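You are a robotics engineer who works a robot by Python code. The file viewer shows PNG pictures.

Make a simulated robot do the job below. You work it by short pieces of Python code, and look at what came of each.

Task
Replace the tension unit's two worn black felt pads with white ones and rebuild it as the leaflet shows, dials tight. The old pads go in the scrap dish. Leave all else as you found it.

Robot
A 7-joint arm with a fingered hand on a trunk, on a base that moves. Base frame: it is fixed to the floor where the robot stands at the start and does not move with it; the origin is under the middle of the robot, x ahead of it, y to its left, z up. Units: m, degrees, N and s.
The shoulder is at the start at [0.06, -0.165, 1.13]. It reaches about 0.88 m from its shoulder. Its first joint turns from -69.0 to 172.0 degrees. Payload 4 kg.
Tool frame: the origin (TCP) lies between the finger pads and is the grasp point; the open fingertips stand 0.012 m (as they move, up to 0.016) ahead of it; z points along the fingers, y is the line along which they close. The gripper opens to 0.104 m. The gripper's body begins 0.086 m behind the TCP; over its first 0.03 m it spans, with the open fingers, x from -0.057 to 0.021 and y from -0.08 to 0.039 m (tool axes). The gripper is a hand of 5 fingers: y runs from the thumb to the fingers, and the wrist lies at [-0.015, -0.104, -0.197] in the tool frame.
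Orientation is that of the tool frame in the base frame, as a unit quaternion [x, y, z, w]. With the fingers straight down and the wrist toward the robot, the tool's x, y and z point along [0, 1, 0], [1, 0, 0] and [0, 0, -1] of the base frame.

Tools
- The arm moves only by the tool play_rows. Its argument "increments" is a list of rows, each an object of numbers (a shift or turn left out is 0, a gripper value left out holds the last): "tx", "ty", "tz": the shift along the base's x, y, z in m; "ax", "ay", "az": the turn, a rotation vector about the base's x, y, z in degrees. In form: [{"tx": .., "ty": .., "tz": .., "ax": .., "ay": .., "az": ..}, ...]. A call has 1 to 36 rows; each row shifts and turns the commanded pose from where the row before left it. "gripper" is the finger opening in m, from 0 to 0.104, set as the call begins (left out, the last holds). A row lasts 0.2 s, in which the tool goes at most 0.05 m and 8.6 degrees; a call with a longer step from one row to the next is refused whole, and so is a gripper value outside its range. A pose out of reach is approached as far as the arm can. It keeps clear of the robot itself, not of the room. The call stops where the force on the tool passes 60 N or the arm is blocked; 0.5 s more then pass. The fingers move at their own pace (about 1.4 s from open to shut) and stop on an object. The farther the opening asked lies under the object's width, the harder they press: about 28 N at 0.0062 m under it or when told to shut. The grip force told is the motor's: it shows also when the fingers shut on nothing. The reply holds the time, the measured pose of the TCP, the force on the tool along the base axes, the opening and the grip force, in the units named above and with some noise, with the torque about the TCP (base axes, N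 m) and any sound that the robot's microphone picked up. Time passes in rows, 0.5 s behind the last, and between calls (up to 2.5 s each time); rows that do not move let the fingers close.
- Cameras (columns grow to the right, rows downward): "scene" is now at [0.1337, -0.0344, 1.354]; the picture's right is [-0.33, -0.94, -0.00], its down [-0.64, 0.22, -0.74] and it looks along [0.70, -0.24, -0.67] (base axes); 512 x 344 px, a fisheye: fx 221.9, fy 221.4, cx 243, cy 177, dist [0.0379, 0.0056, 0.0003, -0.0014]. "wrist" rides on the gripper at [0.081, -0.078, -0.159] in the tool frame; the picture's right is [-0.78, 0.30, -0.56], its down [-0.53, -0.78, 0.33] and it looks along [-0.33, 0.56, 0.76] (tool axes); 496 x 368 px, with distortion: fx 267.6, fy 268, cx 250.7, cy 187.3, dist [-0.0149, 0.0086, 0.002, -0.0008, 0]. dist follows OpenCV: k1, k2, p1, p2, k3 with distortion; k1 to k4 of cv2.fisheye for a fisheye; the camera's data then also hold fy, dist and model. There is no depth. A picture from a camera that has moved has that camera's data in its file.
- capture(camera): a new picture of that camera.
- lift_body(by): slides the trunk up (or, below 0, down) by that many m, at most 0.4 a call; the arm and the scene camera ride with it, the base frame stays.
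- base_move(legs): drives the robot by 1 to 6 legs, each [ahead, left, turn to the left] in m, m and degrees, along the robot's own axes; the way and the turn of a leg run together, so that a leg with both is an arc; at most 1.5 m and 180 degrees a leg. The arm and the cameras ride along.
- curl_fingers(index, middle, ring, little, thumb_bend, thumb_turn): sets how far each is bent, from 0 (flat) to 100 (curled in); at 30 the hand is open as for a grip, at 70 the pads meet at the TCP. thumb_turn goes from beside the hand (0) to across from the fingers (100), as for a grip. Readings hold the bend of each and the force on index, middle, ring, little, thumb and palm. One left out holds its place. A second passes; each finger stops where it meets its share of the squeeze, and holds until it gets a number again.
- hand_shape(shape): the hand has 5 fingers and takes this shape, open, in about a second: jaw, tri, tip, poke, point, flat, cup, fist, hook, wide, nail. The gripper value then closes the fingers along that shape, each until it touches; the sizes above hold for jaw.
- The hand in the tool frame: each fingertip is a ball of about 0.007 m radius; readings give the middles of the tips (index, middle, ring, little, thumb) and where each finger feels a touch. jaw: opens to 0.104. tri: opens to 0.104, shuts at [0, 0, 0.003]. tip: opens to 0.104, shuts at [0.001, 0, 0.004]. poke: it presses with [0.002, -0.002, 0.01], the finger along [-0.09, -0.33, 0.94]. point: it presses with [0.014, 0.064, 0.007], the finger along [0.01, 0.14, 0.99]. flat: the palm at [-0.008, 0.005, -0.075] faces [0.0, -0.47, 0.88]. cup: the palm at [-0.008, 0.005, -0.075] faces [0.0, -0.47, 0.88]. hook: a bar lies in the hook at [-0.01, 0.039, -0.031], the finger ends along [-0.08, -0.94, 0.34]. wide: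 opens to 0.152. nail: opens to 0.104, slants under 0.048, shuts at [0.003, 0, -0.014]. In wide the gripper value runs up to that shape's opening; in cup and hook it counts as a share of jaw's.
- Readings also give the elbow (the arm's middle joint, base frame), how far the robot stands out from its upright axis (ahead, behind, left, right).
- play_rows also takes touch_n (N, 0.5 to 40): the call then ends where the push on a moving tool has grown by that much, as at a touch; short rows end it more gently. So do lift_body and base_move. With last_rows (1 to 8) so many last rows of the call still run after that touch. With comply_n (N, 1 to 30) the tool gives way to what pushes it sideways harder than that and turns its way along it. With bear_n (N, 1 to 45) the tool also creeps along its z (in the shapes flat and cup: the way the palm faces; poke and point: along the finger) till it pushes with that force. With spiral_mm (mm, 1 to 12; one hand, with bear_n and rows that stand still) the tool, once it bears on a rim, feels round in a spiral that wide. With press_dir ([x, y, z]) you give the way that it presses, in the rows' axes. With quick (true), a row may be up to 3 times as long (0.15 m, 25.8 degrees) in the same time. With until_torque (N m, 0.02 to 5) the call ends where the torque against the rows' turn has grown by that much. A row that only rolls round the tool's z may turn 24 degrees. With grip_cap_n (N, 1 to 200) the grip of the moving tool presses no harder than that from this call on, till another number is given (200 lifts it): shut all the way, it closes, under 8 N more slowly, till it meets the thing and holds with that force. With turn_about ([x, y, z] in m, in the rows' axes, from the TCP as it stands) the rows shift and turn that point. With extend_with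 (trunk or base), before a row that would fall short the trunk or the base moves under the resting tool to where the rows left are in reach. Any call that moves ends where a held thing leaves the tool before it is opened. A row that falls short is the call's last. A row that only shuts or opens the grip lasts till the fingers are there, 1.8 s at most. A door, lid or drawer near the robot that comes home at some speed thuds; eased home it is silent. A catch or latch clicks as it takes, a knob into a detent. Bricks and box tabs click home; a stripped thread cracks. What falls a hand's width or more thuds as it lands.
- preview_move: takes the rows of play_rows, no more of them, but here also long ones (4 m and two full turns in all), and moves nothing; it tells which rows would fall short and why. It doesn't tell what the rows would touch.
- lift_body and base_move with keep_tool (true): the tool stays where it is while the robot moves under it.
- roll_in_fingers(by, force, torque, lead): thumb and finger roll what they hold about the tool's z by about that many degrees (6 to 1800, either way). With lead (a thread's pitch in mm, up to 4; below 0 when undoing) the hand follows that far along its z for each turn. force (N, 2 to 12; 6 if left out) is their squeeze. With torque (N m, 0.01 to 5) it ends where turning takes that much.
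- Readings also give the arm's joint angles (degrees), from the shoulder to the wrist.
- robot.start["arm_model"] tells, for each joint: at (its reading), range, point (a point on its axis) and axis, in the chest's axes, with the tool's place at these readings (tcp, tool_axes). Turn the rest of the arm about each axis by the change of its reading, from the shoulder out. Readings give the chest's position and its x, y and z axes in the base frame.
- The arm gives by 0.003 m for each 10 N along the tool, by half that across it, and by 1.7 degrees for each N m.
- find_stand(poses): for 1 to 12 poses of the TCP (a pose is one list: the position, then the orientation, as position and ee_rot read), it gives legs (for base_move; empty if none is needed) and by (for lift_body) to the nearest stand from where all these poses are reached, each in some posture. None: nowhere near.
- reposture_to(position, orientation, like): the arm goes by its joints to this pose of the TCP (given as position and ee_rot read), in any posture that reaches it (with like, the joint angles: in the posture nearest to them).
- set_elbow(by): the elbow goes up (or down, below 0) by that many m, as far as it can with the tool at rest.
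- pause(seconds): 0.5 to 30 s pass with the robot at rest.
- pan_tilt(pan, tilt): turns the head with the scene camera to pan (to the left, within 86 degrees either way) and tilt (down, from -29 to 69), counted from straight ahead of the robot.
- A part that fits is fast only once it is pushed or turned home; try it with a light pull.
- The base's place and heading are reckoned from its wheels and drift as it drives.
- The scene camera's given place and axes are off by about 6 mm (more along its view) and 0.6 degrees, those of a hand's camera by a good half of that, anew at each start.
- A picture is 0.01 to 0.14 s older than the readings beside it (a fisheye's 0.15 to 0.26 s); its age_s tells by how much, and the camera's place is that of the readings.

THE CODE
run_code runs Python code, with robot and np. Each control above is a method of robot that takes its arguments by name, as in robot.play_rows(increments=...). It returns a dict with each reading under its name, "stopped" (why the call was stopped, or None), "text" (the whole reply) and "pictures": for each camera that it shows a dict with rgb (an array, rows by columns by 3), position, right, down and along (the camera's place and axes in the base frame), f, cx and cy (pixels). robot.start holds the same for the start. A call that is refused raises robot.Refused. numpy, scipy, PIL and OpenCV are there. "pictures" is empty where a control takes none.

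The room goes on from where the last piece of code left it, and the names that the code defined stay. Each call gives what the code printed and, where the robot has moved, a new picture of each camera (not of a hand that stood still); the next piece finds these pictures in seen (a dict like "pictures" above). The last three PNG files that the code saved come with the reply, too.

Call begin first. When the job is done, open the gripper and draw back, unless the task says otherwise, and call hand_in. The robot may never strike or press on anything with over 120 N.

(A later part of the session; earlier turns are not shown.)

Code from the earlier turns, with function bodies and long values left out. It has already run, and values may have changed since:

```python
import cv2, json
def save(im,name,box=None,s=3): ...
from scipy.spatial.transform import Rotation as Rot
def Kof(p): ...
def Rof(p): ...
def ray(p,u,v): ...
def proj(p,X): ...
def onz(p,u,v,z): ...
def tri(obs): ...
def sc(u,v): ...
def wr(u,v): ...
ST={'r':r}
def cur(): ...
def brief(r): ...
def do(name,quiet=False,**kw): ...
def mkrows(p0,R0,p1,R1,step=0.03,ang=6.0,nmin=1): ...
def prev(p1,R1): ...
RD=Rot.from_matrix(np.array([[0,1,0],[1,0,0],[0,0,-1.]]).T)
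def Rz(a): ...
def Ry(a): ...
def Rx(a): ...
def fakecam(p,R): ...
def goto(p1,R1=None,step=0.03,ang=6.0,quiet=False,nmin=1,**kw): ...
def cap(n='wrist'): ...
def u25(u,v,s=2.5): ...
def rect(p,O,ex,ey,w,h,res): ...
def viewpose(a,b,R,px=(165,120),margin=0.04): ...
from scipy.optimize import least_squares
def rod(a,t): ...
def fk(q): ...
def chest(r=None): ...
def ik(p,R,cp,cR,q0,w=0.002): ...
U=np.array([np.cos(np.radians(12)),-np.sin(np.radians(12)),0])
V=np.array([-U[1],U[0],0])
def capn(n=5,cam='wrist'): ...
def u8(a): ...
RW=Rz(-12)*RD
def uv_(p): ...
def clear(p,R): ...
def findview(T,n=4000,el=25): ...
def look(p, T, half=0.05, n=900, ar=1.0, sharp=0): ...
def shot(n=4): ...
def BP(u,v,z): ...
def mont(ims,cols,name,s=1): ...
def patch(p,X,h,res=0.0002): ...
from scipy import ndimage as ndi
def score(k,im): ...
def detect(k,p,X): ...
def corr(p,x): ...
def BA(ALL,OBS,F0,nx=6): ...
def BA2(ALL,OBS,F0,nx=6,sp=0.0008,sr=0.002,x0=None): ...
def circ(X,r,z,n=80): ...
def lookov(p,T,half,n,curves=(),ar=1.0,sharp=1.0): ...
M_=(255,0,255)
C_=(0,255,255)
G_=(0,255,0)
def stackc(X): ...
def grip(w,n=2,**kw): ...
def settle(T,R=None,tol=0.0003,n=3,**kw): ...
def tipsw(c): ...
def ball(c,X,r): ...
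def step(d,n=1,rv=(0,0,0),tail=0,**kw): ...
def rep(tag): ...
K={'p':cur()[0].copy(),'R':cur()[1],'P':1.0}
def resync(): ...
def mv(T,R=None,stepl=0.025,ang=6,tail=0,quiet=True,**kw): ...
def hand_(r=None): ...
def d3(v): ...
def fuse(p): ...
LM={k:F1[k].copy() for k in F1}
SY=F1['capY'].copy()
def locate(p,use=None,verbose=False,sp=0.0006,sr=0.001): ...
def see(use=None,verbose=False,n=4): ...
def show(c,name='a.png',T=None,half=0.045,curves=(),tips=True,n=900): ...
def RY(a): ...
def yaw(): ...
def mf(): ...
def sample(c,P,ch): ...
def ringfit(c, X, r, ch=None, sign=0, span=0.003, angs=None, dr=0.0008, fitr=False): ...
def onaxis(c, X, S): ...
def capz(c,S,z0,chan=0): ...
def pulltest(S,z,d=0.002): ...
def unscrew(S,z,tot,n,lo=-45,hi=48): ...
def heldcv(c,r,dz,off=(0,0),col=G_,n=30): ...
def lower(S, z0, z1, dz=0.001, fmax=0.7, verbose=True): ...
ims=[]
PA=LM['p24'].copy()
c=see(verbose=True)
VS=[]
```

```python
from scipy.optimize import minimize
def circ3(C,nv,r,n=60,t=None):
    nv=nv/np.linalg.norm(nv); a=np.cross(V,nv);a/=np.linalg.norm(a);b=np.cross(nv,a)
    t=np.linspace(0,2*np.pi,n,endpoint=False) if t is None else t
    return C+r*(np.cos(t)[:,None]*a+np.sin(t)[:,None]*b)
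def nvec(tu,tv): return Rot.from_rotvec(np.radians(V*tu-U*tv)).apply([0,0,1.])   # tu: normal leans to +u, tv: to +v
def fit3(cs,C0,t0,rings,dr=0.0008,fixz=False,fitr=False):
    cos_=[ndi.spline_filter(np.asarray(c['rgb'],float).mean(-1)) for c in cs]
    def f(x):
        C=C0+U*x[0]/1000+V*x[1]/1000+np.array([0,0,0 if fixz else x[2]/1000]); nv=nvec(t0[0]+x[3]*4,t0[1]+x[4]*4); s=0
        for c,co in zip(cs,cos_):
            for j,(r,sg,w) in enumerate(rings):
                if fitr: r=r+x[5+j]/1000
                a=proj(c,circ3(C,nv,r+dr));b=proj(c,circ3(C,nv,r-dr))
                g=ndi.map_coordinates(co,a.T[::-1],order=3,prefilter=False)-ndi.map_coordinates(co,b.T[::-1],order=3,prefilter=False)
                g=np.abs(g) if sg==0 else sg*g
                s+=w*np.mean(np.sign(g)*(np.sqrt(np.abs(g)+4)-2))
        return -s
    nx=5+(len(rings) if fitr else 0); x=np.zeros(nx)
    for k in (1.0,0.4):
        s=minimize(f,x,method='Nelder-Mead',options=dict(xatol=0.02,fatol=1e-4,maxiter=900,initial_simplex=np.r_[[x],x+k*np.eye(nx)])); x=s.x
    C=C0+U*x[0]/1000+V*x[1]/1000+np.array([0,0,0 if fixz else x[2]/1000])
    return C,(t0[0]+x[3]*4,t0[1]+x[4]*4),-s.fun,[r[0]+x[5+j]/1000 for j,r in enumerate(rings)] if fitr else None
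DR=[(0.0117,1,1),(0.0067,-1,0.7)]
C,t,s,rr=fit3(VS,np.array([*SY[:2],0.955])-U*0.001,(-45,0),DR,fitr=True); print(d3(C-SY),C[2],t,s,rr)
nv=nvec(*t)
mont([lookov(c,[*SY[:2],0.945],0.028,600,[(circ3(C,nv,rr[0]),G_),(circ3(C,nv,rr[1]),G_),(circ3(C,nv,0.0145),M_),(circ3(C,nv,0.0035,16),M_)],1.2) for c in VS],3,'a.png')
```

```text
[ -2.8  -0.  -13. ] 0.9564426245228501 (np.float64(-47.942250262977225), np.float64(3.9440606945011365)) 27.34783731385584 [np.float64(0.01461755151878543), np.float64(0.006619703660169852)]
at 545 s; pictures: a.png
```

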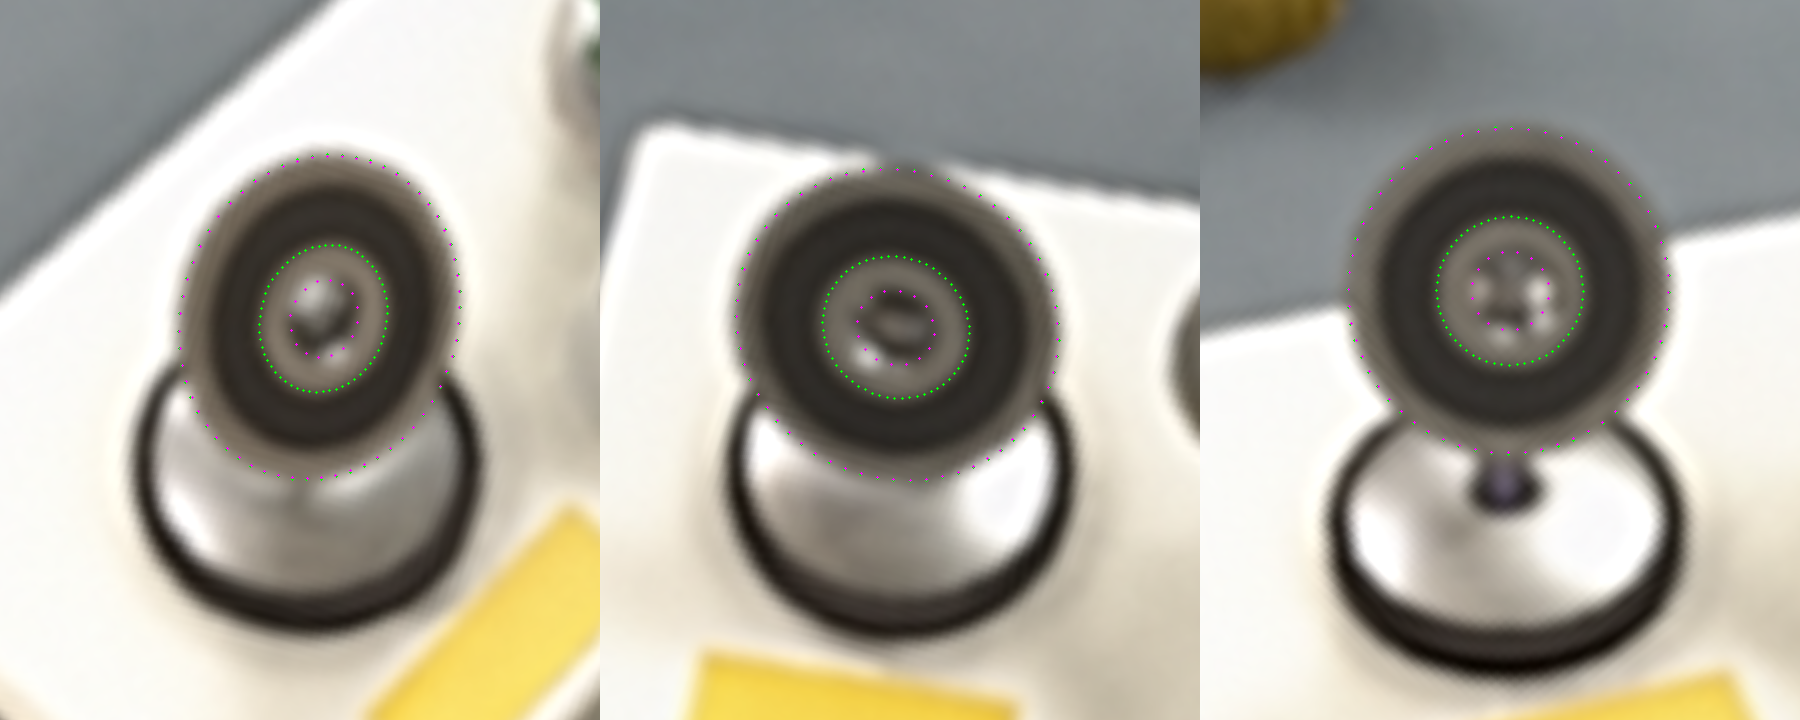

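```python
class Lost(Exception): pass
_mv0=mv
def mv(*a,**k):
    r=_mv0(*a,**k)
    if r['stopped'] and 'left the tool' in r['stopped']: raise Lost(r['stopped'])
    return r
ZV=np.array([0,0,1.])
mv([*SY[:2],1.005],RW); see()
ti=np.array([0.0004,0.035,0.004]); print(ST['r']['fingertips'][0])
piv=np.array([*SY[:2],0.954])
def ballat(th,off=0.0107,s=0.0095):
    t=np.radians(th); return piv+(-np.sin(t)*U+np.cos(t)*ZV)*off+(np.cos(t)*U+np.sin(t)*ZV)*s-RW.apply(ti)
T=ballat(48,0.016); mv([*T[:2],0.995]); see(); mv(T,stepl=0.005); c=see(verbose=True); print(d3(c['Tp']-T))
ims=[show(c,None,T=piv,half=0.03,n=480)]
for th in (48,38,28,18,8):
    mv(ballat(th),stepl=0.001); c=see(); print(th,ST['r']['finger forces'],ST['r']['mean force']); ims.append(show(c,None,T=piv,half=0.03,n=480))
mont(ims,3,'a.png')
```

```text
[-0.0004, 0.0346, 0.0042]
LM [('padR', 0.09), ('labY', 0.06), ('p33', 0.11), ('p34', 0.03), ('p23', 0.1), ('p24', 0.14)]
[-0.2 -0.6  0.3]
48 [0.1, 0.0, 0.0, 0.0, 0.0, 0.0] [-0.03, 0.04, -0.04]
38 [0.0, 0.0, 0.1, 0.0, 0.1, 0.1] [-0.16, 0.04, 0.42]
28 [0.0, 0.0, 0.1, 0.1, 0.0, 0.0] [0.34, 0.26, -0.08]
18 [0.0, 0.1, 0.1, 0.0, 0.0, 0.1] [0.22, 0.25, 0.35]
8 [0.0, 0.0, 0.0, 0.0, 0.1, 0.0] [0.01, 0.31, -0.02]
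at 558 s; pictures: scene, wrist, a.png
```

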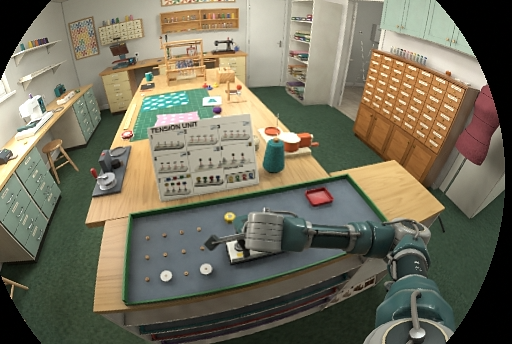

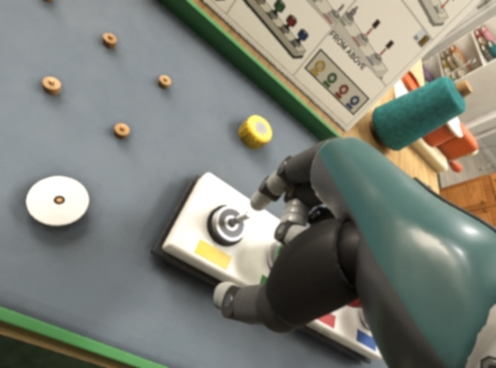

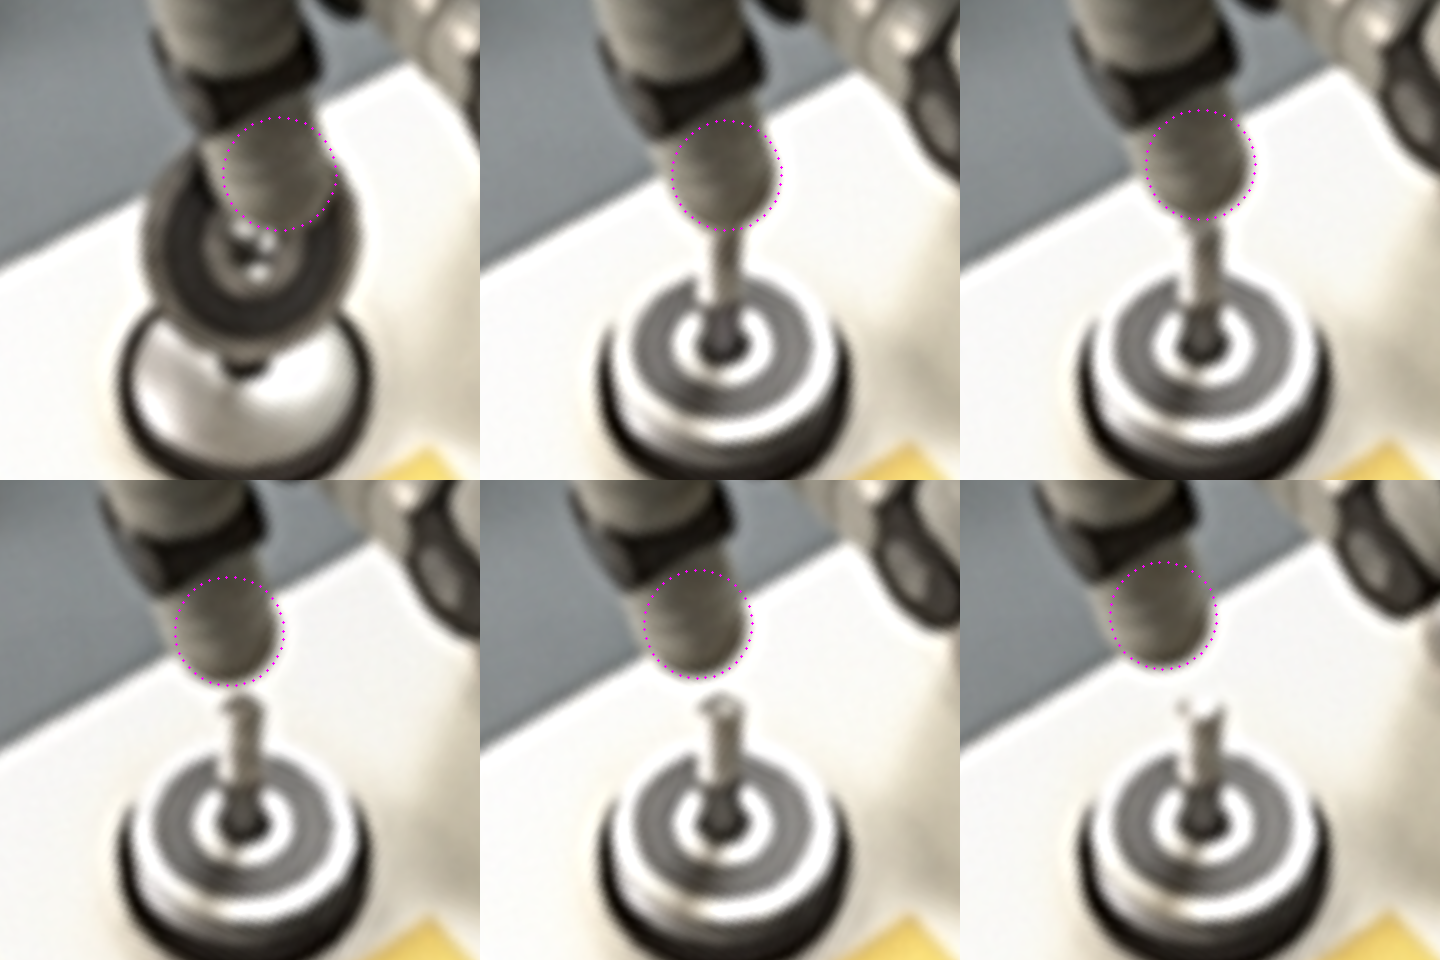

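```python
mv(K['p']+[0,0,0.04]); Q=BP(0.735,-0.22,0); mv([*Q[:2],1.0]); mv([*Q[:2],0.93])
for sh,w,z0 in (('tip',0.04,0.901),('nail',0.04,0.886)):
    mv([*Q[:2],0.92]); do('hand_shape',shape=sh,quiet=True); grip(w,5)
    mv([*Q[:2],z0+0.003],stepl=0.005); z=z0+0.003
    for i in range(16):
        z-=0.001; r=mv([*Q[:2],z],tail=4); ft=np.array(r['fingertips'])
        print(sh,round(z,4),r['position'][2],r['mean force'][2],r['finger forces'][0],r['finger forces'][4],ft[0],ft[4],r.get('touch'))
        if r['mean force'][2]>3: break
    c=see(); save(lookov(c,c['Tp'],0.045,900),sh+'.png',None,1)
mv([*Q[:2],0.93]);
```

```text
tip 0.903 0.9029 -0.4 0.0 0.0 [-0.0001  0.027   0.0037] [-0.001  -0.0287  0.0028] None
tip 0.902 0.9031 -0.32 0.1 0.0 [-0.0001  0.027   0.0037] [-0.001  -0.0287  0.0028] None
tip 0.901 0.9025 -0.04 0.0 0.0 [-0.0001  0.027   0.0037] [-0.001  -0.0287  0.0028] None
tip 0.9 0.9001 -0.07 0.0 0.0 [-0.0001  0.027   0.0037] [-0.001  -0.0287  0.0028] None
tip 0.899 0.8997 0.19 0.1 0.0 [-0.0001  0.027   0.0037] [-0.001  -0.0287  0.0028] None
tip 0.898 0.8992 2.3 1.0 1.0 [-0.0001  0.027   0.0037] [-0.001  -0.0287  0.0028] [[0.0025, 0.0297, 0.013], None, None, None, [0.0032, -0.0306, 0.0123]]
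tip 0.897 0.8996 3.91 4.4 0.1 [-0.0004  0.0259  0.0048] [-0.001  -0.0287  0.0028] [[0.0035, 0.0289, 0.0136], None, None, None, None]
nail 0.888 0.8876 0.26 0.0 0.1 [ 0.0008  0.0278 -0.0144] [ 0.0013 -0.0279 -0.0147] None
nail 0.887 0.8876 -0.08 0.0 0.1 [ 0.0008  0.0278 -0.0144] [ 0.0013 -0.0279 -0.0147] None
nail 0.886 0.886 0.07 0.0 0.1 [ 0.0008  0.0278 -0.0144] [ 0.0013 -0.0279 -0.0147] None
nail 0.885 0.8851 -0.05 0.0 0.0 [ 0.0008  0.0278 -0.0144] [ 0.0013 -0.0279 -0.0147] None
nail 0.884 0.8842 -0.03 0.0 0.0 [ 0.0008  0.0278 -0.0144] [ 0.0013 -0.0279 -0.0147] None
nail 0.883 0.8832 0.01 0.0 0.0 [ 0.0008  0.0278 -0.0144] [ 0.0013 -0.0279 -0.0147] None
nail 0.882 0.8823 -0.26 0.1 0.0 [ 0.0008  0.0278 -0.0144] [ 0.0013 -0.0279 -0.0147] None
nail 0.881 0.8807 0.25 0.6 0.1 [ 0.0015  0.0275 -0.0138] [ 0.0013 -0.0279 -0.0147] [[0.0045, 0.0242, -0.0069], None, None, None, None]
nail 0.88 0.8792 0.94 1.0 0.0 [ 0.0015  0.0275 -0.0138] [ 0.0013 -0.0279 -0.0147] [[0.0047, 0.0231, -0.0072], None, None, None, None]
nail 0.879 0.8796 2.99 4.1 0.1 [ 0.0015  0.0275 -0.0138] [ 0.0013 -0.0279 -0.0147] [[0.0049, 0.023, -0.0061], None, None, None, None]
nail 0.878 0.8791 4.72 4.5 0.0 [ 0.0015  0.0275 -0.0138] [ 0.0013 -0.0279 -0.0147] [[0.0052, 0.0243, -0.0065], None, None, None, None]
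at 595 s; pictures: scene, wrist, tip.png, nail.png
```

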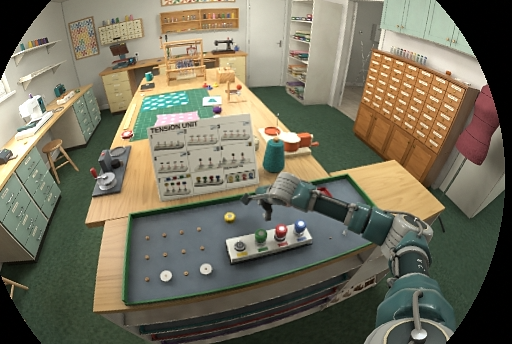

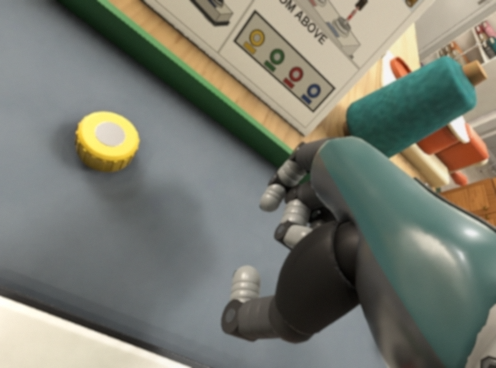

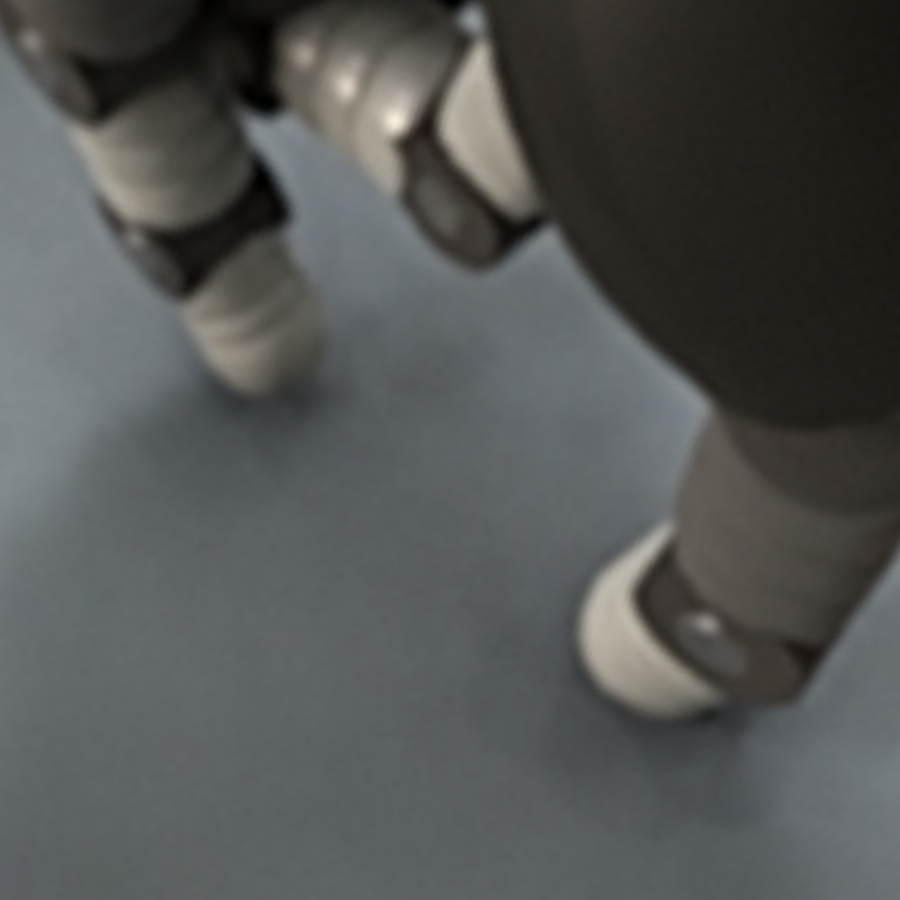

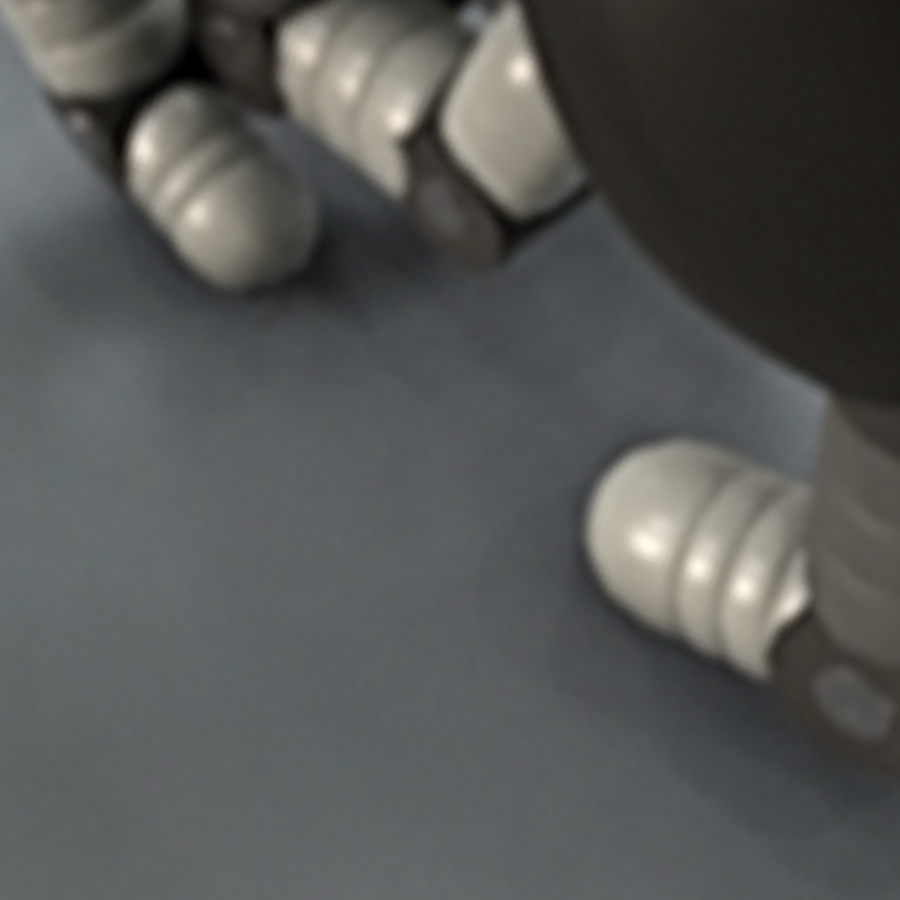

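```python
def RT(yw,tilt=0,lean=0): return RY(yw)*Rot.from_euler('x',tilt,degrees=True)*Rot.from_euler('y',lean,degrees=True)
print(RT(0,3).apply([0,0.03,0]))
YW=23
for w,tilt in ((0.036,-4),(0.028,-4),(0.028,-1.5),(0.028,1)):
    mv([*Q[:2],0.89],RT(YW,tilt)); grip(0.045,3); grip(w,5); z=0.8835; mv([*Q[:2],z])
    for i in range(10):
        z-=0.0007; r=mv([*Q[:2],z],tail=4); ft=np.array(r['fingertips'])
        if r.get('touch'): print(w,tilt,round(z,4),r['position'][2],r['mean force'][2],r['finger forces'][0],r['finger forces'][4],ft[0],ft[4],r['touch'][0],r['touch'][4])
        if r['mean force'][2]>3: break
mv([*Q[:2],0.92]);
```

```text
[ 0.03    0.     -0.0016]
0.036 -4 0.8828 0.8814 0.38 0.0 0.6 [ 0.0015  0.025  -0.0144] [ 0.0019 -0.0261 -0.0145] None [-0.0009, -0.0281, -0.0074]
0.036 -4 0.8821 0.8815 1.4 0.0 1.5 [ 0.0015  0.025  -0.0144] [ 0.0013 -0.0258 -0.0155] None [-0.0021, -0.0277, -0.0066]
0.036 -4 0.8814 0.8817 2.49 0.0 2.1 [ 0.0015  0.025  -0.0144] [ 0.0008 -0.0251 -0.0149] None [-0.0021, -0.0263, -0.0063]
0.036 -4 0.8807 0.8816 2.26 0.0 2.9 [ 0.0015  0.025  -0.0144] [ 0.0019 -0.0256 -0.0155] None [-0.0022, -0.0284, -0.0056]
0.036 -4 0.88 0.8817 3.72 0.0 4.1 [ 0.0015  0.025  -0.0144] [ 0.0007 -0.0267 -0.0147] None [-0.0016, -0.0279, -0.0069]
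0.028 -4 0.8821 0.8812 0.55 0.1 1.4 [ 0.0022  0.022  -0.0142] [ 0.0022 -0.0226 -0.0144] None [-0.0006, -0.0227, -0.0073]
0.028 -4 0.8814 0.8811 1.49 0.0 2.5 [ 0.0022  0.022  -0.0142] [ 0.0022 -0.0226 -0.0144] None [-0.0011, -0.0237, -0.0075]
0.028 -4 0.8807 0.881 3.65 0.1 4.1 [ 0.0022  0.022  -0.0142] [ 0.0022 -0.0226 -0.0144] None [-0.0012, -0.0234, -0.0083]
0.028 -1.5 0.8807 0.8799 1.53 0.1 2.3 [ 0.0026  0.0215 -0.0136] [ 0.0015 -0.0218 -0.0151] None [0.0013, -0.0233, -0.0074]
0.028 -1.5 0.88 0.8797 3.59 0.0 3.6 [ 0.0026  0.0215 -0.0136] [ 0.0015 -0.0218 -0.0151] None [0.0, -0.0228, -0.0071]
0.028 1 0.8807 0.879 0.71 1.6 0.0 [ 0.0018  0.0212 -0.0143] [ 0.0025 -0.0213 -0.0153] [0.0062, 0.0176, -0.0073] None
0.028 1 0.88 0.8809 2.5 1.8 0.0 [ 0.0018  0.0212 -0.0143] [ 0.0025 -0.0213 -0.0153] [0.006, 0.0171, -0.0058] None
0.028 1 0.8793 0.8805 3.72 4.1 0.0 [ 0.0018  0.0212 -0.0143] [ 0.0025 -0.0213 -0.0153] [0.0065, 0.0162, -0.0059] None
at 638 s; pictures: scene, wrist
```

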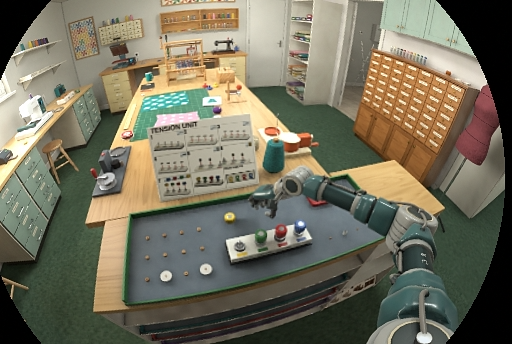

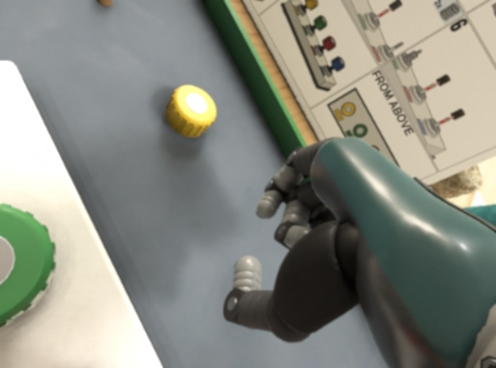

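```python
NP=np.array([0.0023,0,-0.0066])
RN=RT(YW,-0.5)
def nT(S,z,R=None): return np.array([S[0],S[1],z])-(R or RN).apply(NP)
def nP(c): return c['Tp']+c['TR'].apply(NP)
def mvn(S,z,R=None,**k): return mv(nT(S,z,R),R or RN,**k)
def seen_(c,S): P=nP(c); return d3([P[0]-S[0],P[1]-S[1],P[2]])
DRG=[(0.0117,1,1),(0.0066,-1,0.7)]
def discpose(c,C0,t0=(0,0),rings=DRG,S=None):
    C,t,s,_=fit3([c],C0,t0,rings,fixz=True)
    return C,np.round(t,1),round(s,1)
mv([*Q[:2],1.0]); grip(0.042,4); mvn(SY,1.0); mvn(SY,0.975); c=see(verbose=True); print(seen_(c,SY))
mvn(SY,0.95,stepl=0.006); c=see(); print(seen_(c,SY),ST['r']['finger forces'])
mvn(SY,0.937,stepl=0.004,touch_n=3); c=see(); print(seen_(c,SY),ST['r']['finger forces'])
mvn(SY,0.9288,stepl=0.002,touch_n=3); c=see(verbose=True); print(seen_(c,SY)); hand_(); print(ST['r']['joint angles'])
print(discpose(c,np.array([*SY[:2],0.9314])))
show(c,T=[*SY[:2],0.935],half=0.045,curves=[(circ(SY,0.0146,0.9314),C_)]);
```

```text
LM [('padR', 0.21), ('labY', 0.25), ('p32', 0.04), ('p33', 0.22), ('p34', 0.1), ('p22', 0.1), ('p23', 0.11), ('p24', 0.06), ('p13', 0.29)]
[  0.1   0.3 974.5]
[ -0.3   0.5 950. ] [0.0, 0.1, 0.1, 0.0, 0.2, 0.0]
[ -0.4  -0.3 936.8] [0.1, 0.1, 0.0, 0.0, 0.1, 0.0]
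LM [('padR', 0.4), ('labY', 0.28), ('p33', 0.23), ('p34', 0.07), ('p23', 0.14), ('p24', 0.03), ('p13', 0.26)]
[ -1.   -0.6 929.3]
w 0.0412 g 0.0 ff [0.0, 0.1, 0.0, 0.1, 0.0, 0.0] tips [[0.4, 28.8, -12.8], [0.8, -29.0, -13.9]] F [0.2, 0.4, -0.1] T [0.01, 0.01, -0.02]
    mean force [0.1, 0.17, -0.11]
[53.8, 57.4, -75.8, 115.3, 47.6, -48.9, 29.8]
(array([ 0.5832, -0.2375,  0.9314]), array([-5.8,  1.5]), np.float64(7.0))
at 650 s; pictures: scene, wrist, a.png
```

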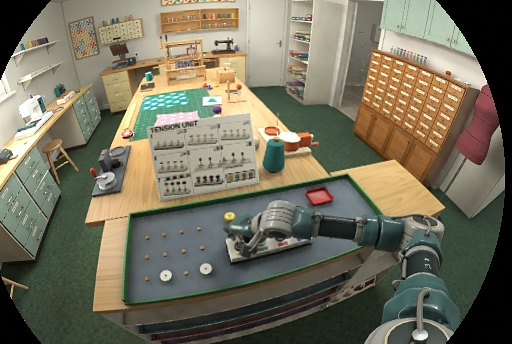

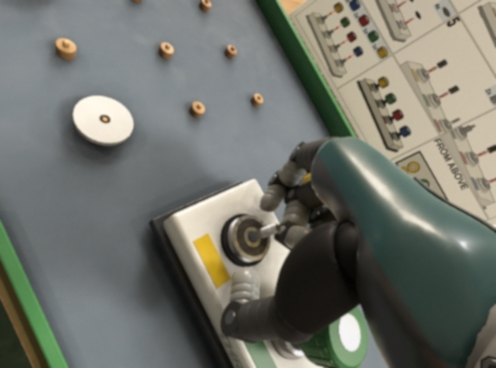

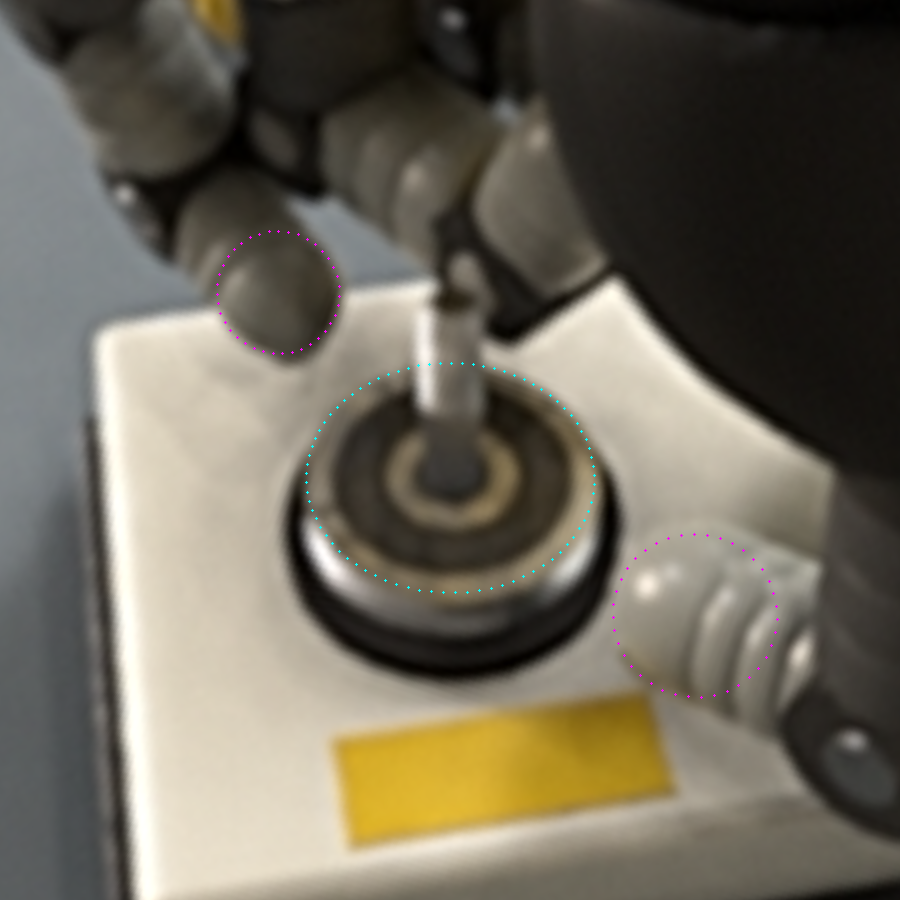

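```python
mvn(SY,0.928); c=see(); print(seen_(c,SY))
grip(0.018,12,grip_cap_n=3); hand_()
ims=[]
def chk(S,dz,r=0.0146,n=500,rings=DRG):
    c=see(); hand_(); P=nP(c); C,t,s=discpose(c,P+[0,0,dz],rings=rings); print('   nail',seen_(c,S),'disc off',(c['TR'].inv().apply(C-P)*1000).round(1),'tilt',t,s)
    ims.append(show(c,None,T=P,half=0.028,n=n,tips=False,curves=[(circ(P,r,P[2]+dz,50),G_)])); return c
chk(SY,0.0024)
for z in (0.932,0.938):
    mvn(SY,z,stepl=0.002); chk(SY,0.0024)
do('pause',seconds=5,quiet=True); chk(SY,0.0024)
mont(ims,4,'a.png')
```

```text
[ -0.4   0.6 927.7]
w 0.0222 g 2.6 ff [4.5, 0.0, 0.0, 0.0, 3.3, 0.0] tips [[1.0, 17.9, -13.7], [1.9, -20.3, -14.7]] F [1.0, 0.4, 2.2] T [0.05, 0.02, 0.02]
    mean force [0.75, 0.19, 1.81]
    touch [[0.0009, 0.0131, -0.0088], None, None, None, [0.0032, -0.0146, -0.0096]]
    joints allow a turn about the tool's z of [140.0, -190.0]
w 0.0222 g 2.9 ff [4.6, 0.1, 0.1, 0.0, 3.3, 0.0] tips [[1.0, 17.9, -13.7], [1.9, -20.3, -14.7]] F [1.3, 0.0, 2.1] T [0.0, 0.02, -0.01]
    mean force [0.87, 0.56, 2.69]
    touch [[0.0013, 0.0127, -0.0086], None, None, None, [0.0027, -0.0147, -0.0098]]
   nail [ -0.6   0.4 928.9] disc off [-1.1  0.4 -2.4] tilt [-12.7  11.6] 5.8
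w 0.0216 g 2.8 ff [4.1, 0.0, 0.0, 0.0, 3.2, 0.1] tips [[2.7, 16.7, -12.6], [1.9, -20.3, -14.7]] F [-0.7, 0.3, -0.4] T [-0.05, -0.02, 0.0]
    mean force [0.19, 0.32, -0.09]
    touch [[-0.0004, 0.013, -0.0091], None, None, None, [0.004, -0.0144, -0.0084]]
   nail [  0.1   0.1 932.2] disc off [-0.8  0.1 -2.4] tilt [-15.4  12.7] 5.9
w 0.02 g 3.5 ff [5.3, 0.0, 0.0, 0.0, 4.1, 0.0] tips [[3.6, 17.0, -13.4], [3.8, -19.4, -15.2]] F [0.5, 0.5, -0.1] T [0.03, -0.03, -0.01]
    mean force [0.01, 0.1, 0.22]
    touch [[0.002, 0.0132, -0.007], None, None, None, [0.0029, -0.0145, -0.0081]]
   nail [ -0.2   0.  937.8] disc off [ 0.5  0.4 -2.4] tilt [-24.7  20.3] 7.1
w 0.02 g 3.2 ff [5.6, 0.0, 0.0, 0.1, 4.1, 0.0] tips [[3.6, 17.0, -13.4], [3.8, -19.4, -15.2]] F [-0.1, -0.2, 0.8] T [-0.04, -0.04, 0.01]
    mean force [-0.21, 0.19, 0.29]
    touch [[0.0024, 0.0127, -0.0071], None, None, None, [0.0033, -0.0144, -0.0072]]
   nail [ -0.2   0.1 937.8] disc off [ 0.5  0.4 -2.4] tilt [-24.8  20.2] 6.9
at 663 s; pictures: scene, wrist, a.png
```

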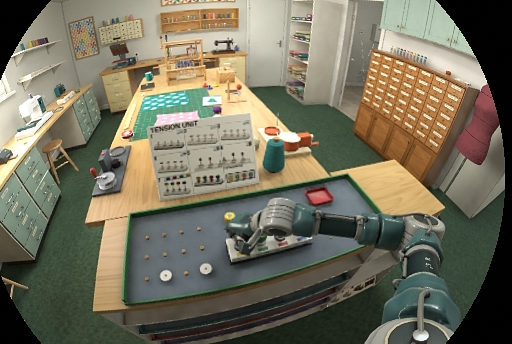

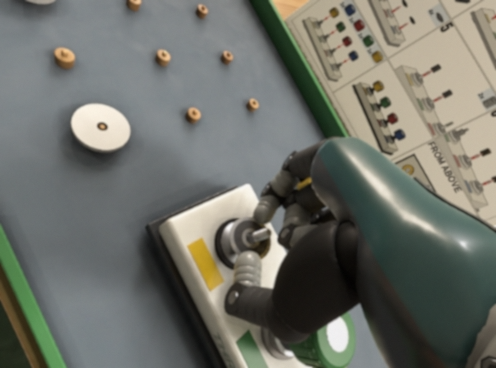

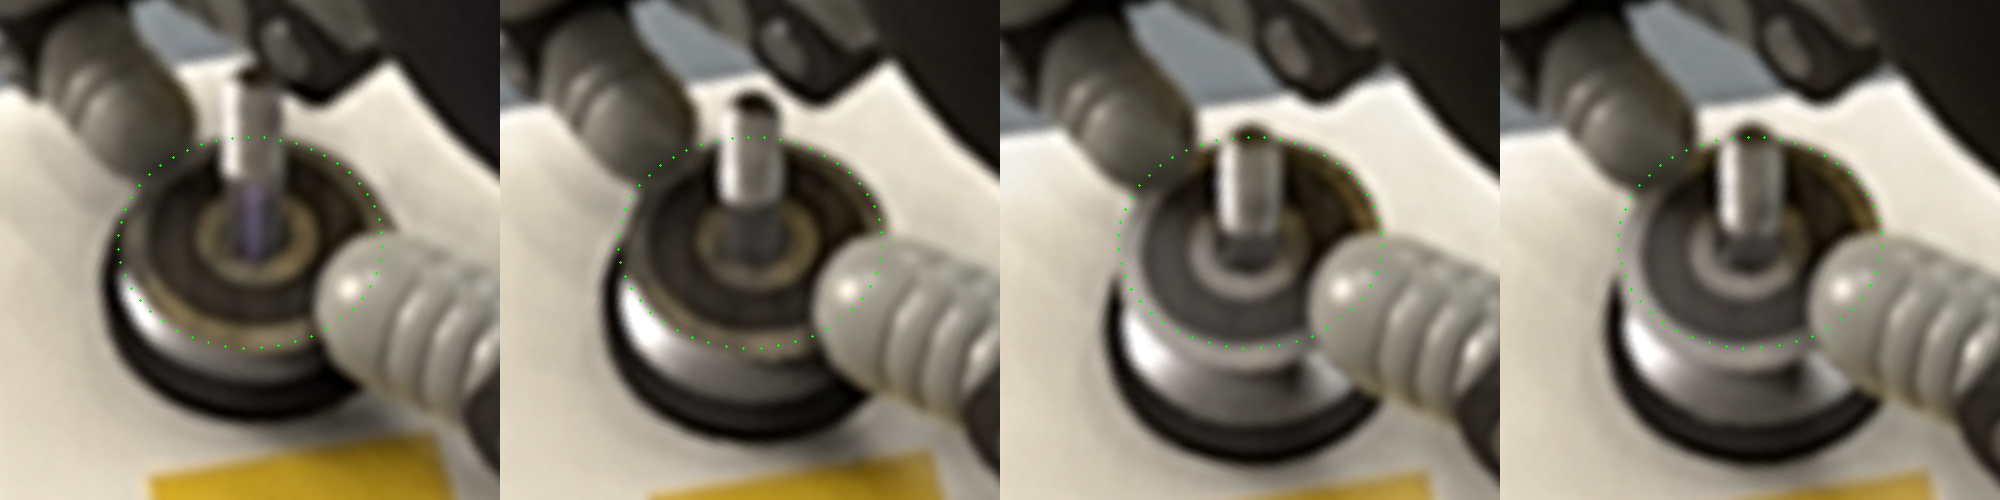

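```python
def occl(c,S=None,zlo=None,sh='nail'):
    m=np.zeros((368,496),np.uint8); ft=np.array(c['r']['fingertips'])
    def dot(X,r):
        uv=proj(c,X)[0]; e=np.linalg.norm(proj(c,ball(c,X,r))-uv,axis=1).max(); cv2.circle(m,(int(round(uv[0]*8)),int(round(uv[1]*8))),int(e*8),1,-1,shift=3)
    for j,sg,r,an in ((0,1,0.0078,55 if sh=='nail' else 20),(4,-1,0.0092,70 if sh=='nail' else 15)):
        d=np.array([0,sg*np.sin(np.radians(an)),-np.cos(np.radians(an))])
        for s in np.linspace(0,0.025,8): dot(c['Tp']+c['TR'].apply(ft[j]+d*s),r)
    if S is not None and zlo<0.957:
        for z in np.linspace(zlo,0.955,10): dot(np.array([S[0],S[1],z]),0.004)
    return m
def fitm(c,C0,t0,rings,mask,dr=0.0008,fixz=True,starts=((0,0),)):
    co=ndi.spline_filter(np.asarray(c['rgb'],float).mean(-1)); best=None
    for st in starts:
      x=np.array([0,0,st[0]/4,st[1]/4,0.])
      for it,k in enumerate((1.0,0.4)):
        def geo(x): return C0+U*x[0]/1000+V*x[1]/1000+(0 if fixz else (C0-c['position'])/np.linalg.norm(C0-c['position'])*x[4]/300),nvec(t0[0]+x[2]*4,t0[1]+x[3]*4)
        C,nv=geo(x); W=[]
        for rg in rings:
            uv=proj(c,circ3(C+nv*(rg[3] if len(rg)>3 else 0),nv,rg[0],90)).round().astype(int); W.append(1-mask[uv[:,1],uv[:,0]])
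        def f(x):
            C,nv=geo(x); s=0
            for rg,w_ in zip(rings,W):
                r,sg,w=rg[:3]; Cc=C+nv*(rg[3] if len(rg)>3 else 0)
                a=proj(c,circ3(Cc,nv,r+dr,90));b=proj(c,circ3(Cc,nv,r-dr,90))
                g=ndi.map_coordinates(co,a.T[::-1],order=3,prefilter=False)-ndi.map_coordinates(co,b.T[::-1],order=3,prefilter=False)
                g=np.abs(g) if sg==0 else sg*g
                s+=w*np.sum(w_*np.sign(g)*(np.sqrt(np.abs(g)+4)-2))/max(w_.sum(),1)
            return -s+(x[4]**2 if fixz else 0)
        s=minimize(f,x,method='Nelder-Mead',options=dict(xatol=0.02,fatol=1e-4,maxiter=600,initial_simplex=np.r_[[x],x+k*np.eye(5)])); x=s.x
      if best is None or s.fun<best[0]: best=(s.fun,x)
    x=best[1]; C,nv=geo(x)
    return C,nv,-best[0]
DRG=[(0.0114,1,1),(0.0066,-1,0.7)]
def tiltxy(nv,R=None):
    # lean of the normal in degrees toward the level hand's +x and +y
    R=R or RY(YW); return np.degrees(np.arcsin([nv@R.apply([1,0,0]),nv@R.apply([0,1,0])])).round(1)
def chk(S,dz,r=0.0146,n=480,rings=DRG,sh='nail',pr=True):
    c=see(); P=nP(c); m=occl(c,S,P[2]+dz,sh); C,nv,s=fitm(c,P+[0,0,dz],(0,0),rings,m)
    r_=ST['r']
    if pr: print('nail',seen_(c,S if S is not None else P),'off',(c['TR'].inv().apply(C-P)*1000).round(1),'tilt xy',tiltxy(nv),round(s,1),'w',r_['width'],'ff',r_['finger forces'][0],r_['finger forces'][1],r_['finger forces'][4],'F',r_['mean force'],'touch',[r_['touch'][i] for i in(0,4)] if r_.get('touch') else None)
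    ims.append(show(c,None,T=P,half=0.024,n=n,tips=False,curves=[(circ3(C,nv,g[0],40),G_) for g in rings]+[(circ3(C,nv,r,50),M_)])); c['C']=C;c['nv']=nv; return c
ims=[]
chk(SY,0.0024)
for lean in (6,12,18):
    R=RT(YW,-0.5,lean); print(lean,tiltxy(R.apply([0,0,-1])))
    mvn(SY,0.938,R,ang=2); chk(SY,0.0024)
mont(ims,4,'a.png')
```

```text
nail [ -0.2   0.1 937.7] off [ 0.8 -0.1 -2.4] tilt xy [ 23.3 -12.2] 7.9 w 0.02 ff 5.6 0.0 4.1 F [-0.07, -0.12, 0.09] touch [[0.0014, 0.0133, -0.0068], [0.0033, -0.0141, -0.0075]]
6 [-6.  -0.5]
nail [ -0.5  -0.2 938.8] off [ 0.6  0.2 -2.3] tilt xy [ 19.6 -15.5] 8.1 w 0.02 ff 6.0 0.0 3.2 F [0.81, 0.33, -0.38] touch [[0.0025, 0.0123, -0.0069], [0.0034, -0.0145, -0.0086]]
12 [-12.   -0.5]
nail [  0.1  -0.1 939. ] off [ 0.6 -0.  -2.3] tilt xy [ 14.5 -33.1] 7.4 w 0.02 ff 6.1 0.0 4.3 F [-0.23, -0.24, 0.17] touch [[0.0024, 0.0137, -0.0071], [0.0029, -0.0141, -0.0077]]
18 [-18.   -0.5]
nail [ -0.4  -0.  937.7] off [ 0.6  0.1 -2.3] tilt xy [ 10.1 -33. ] 7.2 w 0.02 ff 6.8 0.0 3.7 F [1.69, -0.61, 0.45] touch [[0.002, 0.0131, -0.0072], [0.0028, -0.0139, -0.0088]]
at 669 s; pictures: scene, wrist, a.png
```

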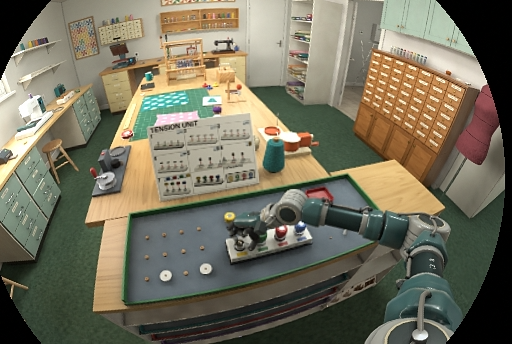

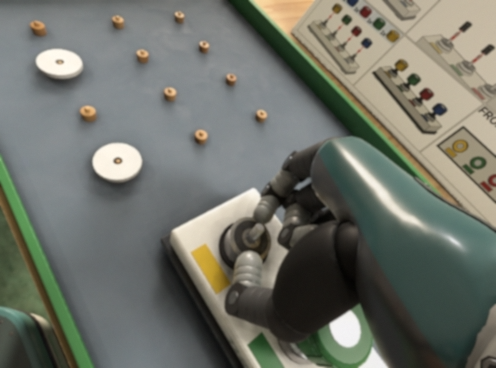

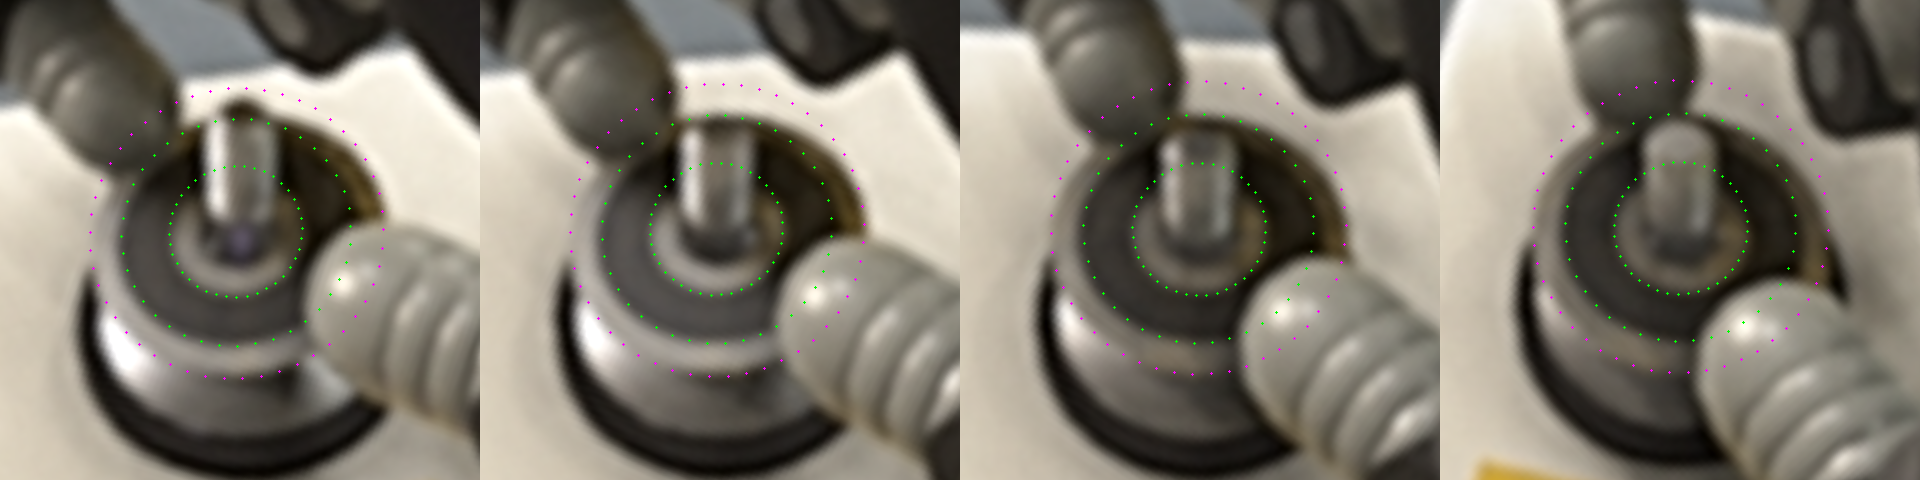

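```python
def edges(c,C,nv,r,sg,mask,win=0.0013,n=72,ch=None,gmin=4):
    co=ndi.spline_filter(np.asarray(c['rgb'],float).mean(-1)) if ch is None else ch
    rs=np.arange(-win-0.0005,win+0.00051,0.0001)
    P=np.stack([circ3(C,nv,r+d,n) for d in rs]); uv=proj(c,P.reshape(-1,3))
    I=ndi.map_coordinates(co,uv.T[::-1],order=3,prefilter=False).reshape(len(rs),n)
    M=mask[np.clip(uv[:,1].round().astype(int),0,367),np.clip(uv[:,0].round().astype(int),0,495)].reshape(len(rs),n)
    g=I[10:]-I[:-10]; g=np.abs(g) if sg==0 else sg*g; out=[]
    for j in range(n):
        if M[3:-3,j].any(): continue
        pk=[i for i in range(1,len(g)-1) if g[i,j]>=g[i-1,j] and g[i,j]>g[i+1,j] and g[i,j]>gmin]
        if not pk: continue
        i=max(pk,key=lambda i:np.sqrt(g[i,j])*np.exp(-0.5*(rs[i+5]/win)**2)); out.append(uv.reshape(len(rs),n,2)[i+5,j])
    return np.array(out).reshape(-1,2)
def fitm(cs,C0,t0,rings,masks,fixz=True,its=(0.0016,0.0012,0.0009),prior=12.):
    if isinstance(cs,dict): cs=[cs];masks=[masks]
    chs=[ndi.spline_filter(np.asarray(c['rgb'],float).mean(-1)) for c in cs]
    x=np.array([0,0,0,t0[0],t0[1]],float)
    def geo(x): return C0+(U*x[0]+V*x[1]+ZV*x[2])/1000,nvec(x[3],x[4])
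    for win in its:
        C,nv=geo(x); E=[]
        for c,m,ch in zip(cs,masks,chs):
            for rg in rings:
                dz=rg[3] if len(rg)>3 else 0
                e=edges(c,C+nv*dz,nv,rg[0],rg[1],m,win,ch=ch,n=72 if rg[0]>0.008 else 36)
                if len(e):
                    q=cv2.undistortPoints(e.reshape(-1,1,2),Kof(c),np.array(c['dist'],float))[:,0]; d=np.c_[q,np.ones(len(q))]@Rof(c).T
                    E.append((c['position'],d,rg[0],dz,rg[2]))
        def f(x):
            C,nv=geo(x); o_=[]
            for o,d,r,dz,w in E:
                Cc=C+nv*dz; P=o+d*(((Cc-o)@nv)/(d@nv))[:,None]; o_.append(w*(np.linalg.norm(P-Cc,axis=1)-r)/0.00025)
            return np.r_[np.concatenate(o_),x[2]/(0.01 if fixz else 5),(x[3]-t0[0])/prior,(x[4]-t0[1])/prior]
        s=least_squares(f,x,loss='cauchy'); x=s.x
    C,nv=geo(x); return C,nv,float(np.median(np.abs(s.fun[:-3]))*0.25)
DRG=[(0.0146,0,0.7),(0.0114,1,1),(0.0066,-1,1)]
def chk(S,dz,n=480,rings=None,sh='nail',pr=True):
    rings=rings or DRG
    c=see(); P=nP(c); m=occl(c,S,P[2]+dz,sh); C,nv,s=fitm(c,P+[0,0,dz],(0,0),rings,m)
    r_=ST['r']
    if pr: print('nail',seen_(c,S if S is not None else P),'off',(c['TR'].inv().apply(C-P)*1000).round(1),'tilt xy',tiltxy(nv),round(s,2),'w',r_['width'],'ff',r_['finger forces'][0],r_['finger forces'][1],r_['finger forces'][4],'F',r_['mean force'],'touch',[r_['touch'][i] for i in(0,4)] if r_.get('touch') else None)
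    ims.append(show(c,None,T=P,half=0.024,n=n,tips=False,curves=[(circ3(C+nv*(g[3] if len(g)>3 else 0),nv,g[0],40),G_) for g in rings])); c['C']=C;c['nv']=nv; return c
ims=[]
chk(SY,0.002)
for lean in (12,6,0):
    mvn(SY,0.938,RT(YW,-0.5,lean),ang=2); chk(SY,0.002)
mont(ims,4,'a.png')
```

```text
nail [ -0.5   0.  937.7] off [ 0.6 -0.3 -1.9] tilt xy [-3.6 -2.3] 0.26 w 0.02 ff 7.1 0.1 3.9 F [2.22, -1.37, 0.13] touch [[0.0019, 0.0131, -0.0075], [0.0031, -0.0142, -0.0086]]
nail [ -0.4   0.2 937.3] off [ 0.8 -0.5 -1.9] tilt xy [ 0.1 -0.7] 0.21 w 0.02 ff 6.9 0.1 3.9 F [1.52, -0.62, 0.05] touch [[0.0024, 0.0128, -0.0066], [0.0025, -0.014, -0.0094]]
nail [ -0.1  -0.1 937.8] off [ 1.  -0.5 -1.9] tilt xy [ 6.3 -0.6] 0.24 w 0.0199 ff 6.7 0.1 4.3 F [0.06, -0.26, -0.31] touch [[0.0024, 0.0128, -0.0068], [0.0028, -0.0141, -0.0087]]
nail [ -0.   -0.4 937.7] off [ 0.4  0.6 -2. ] tilt xy [ 5.1 10.7] 0.23 w 0.0199 ff 7.0 0.0 4.3 F [-0.14, -0.18, 0.02] touch [[0.0024, 0.0132, -0.0069], [0.0032, -0.0142, -0.0086]]
at 675 s; pictures: scene, wrist, a.png
```

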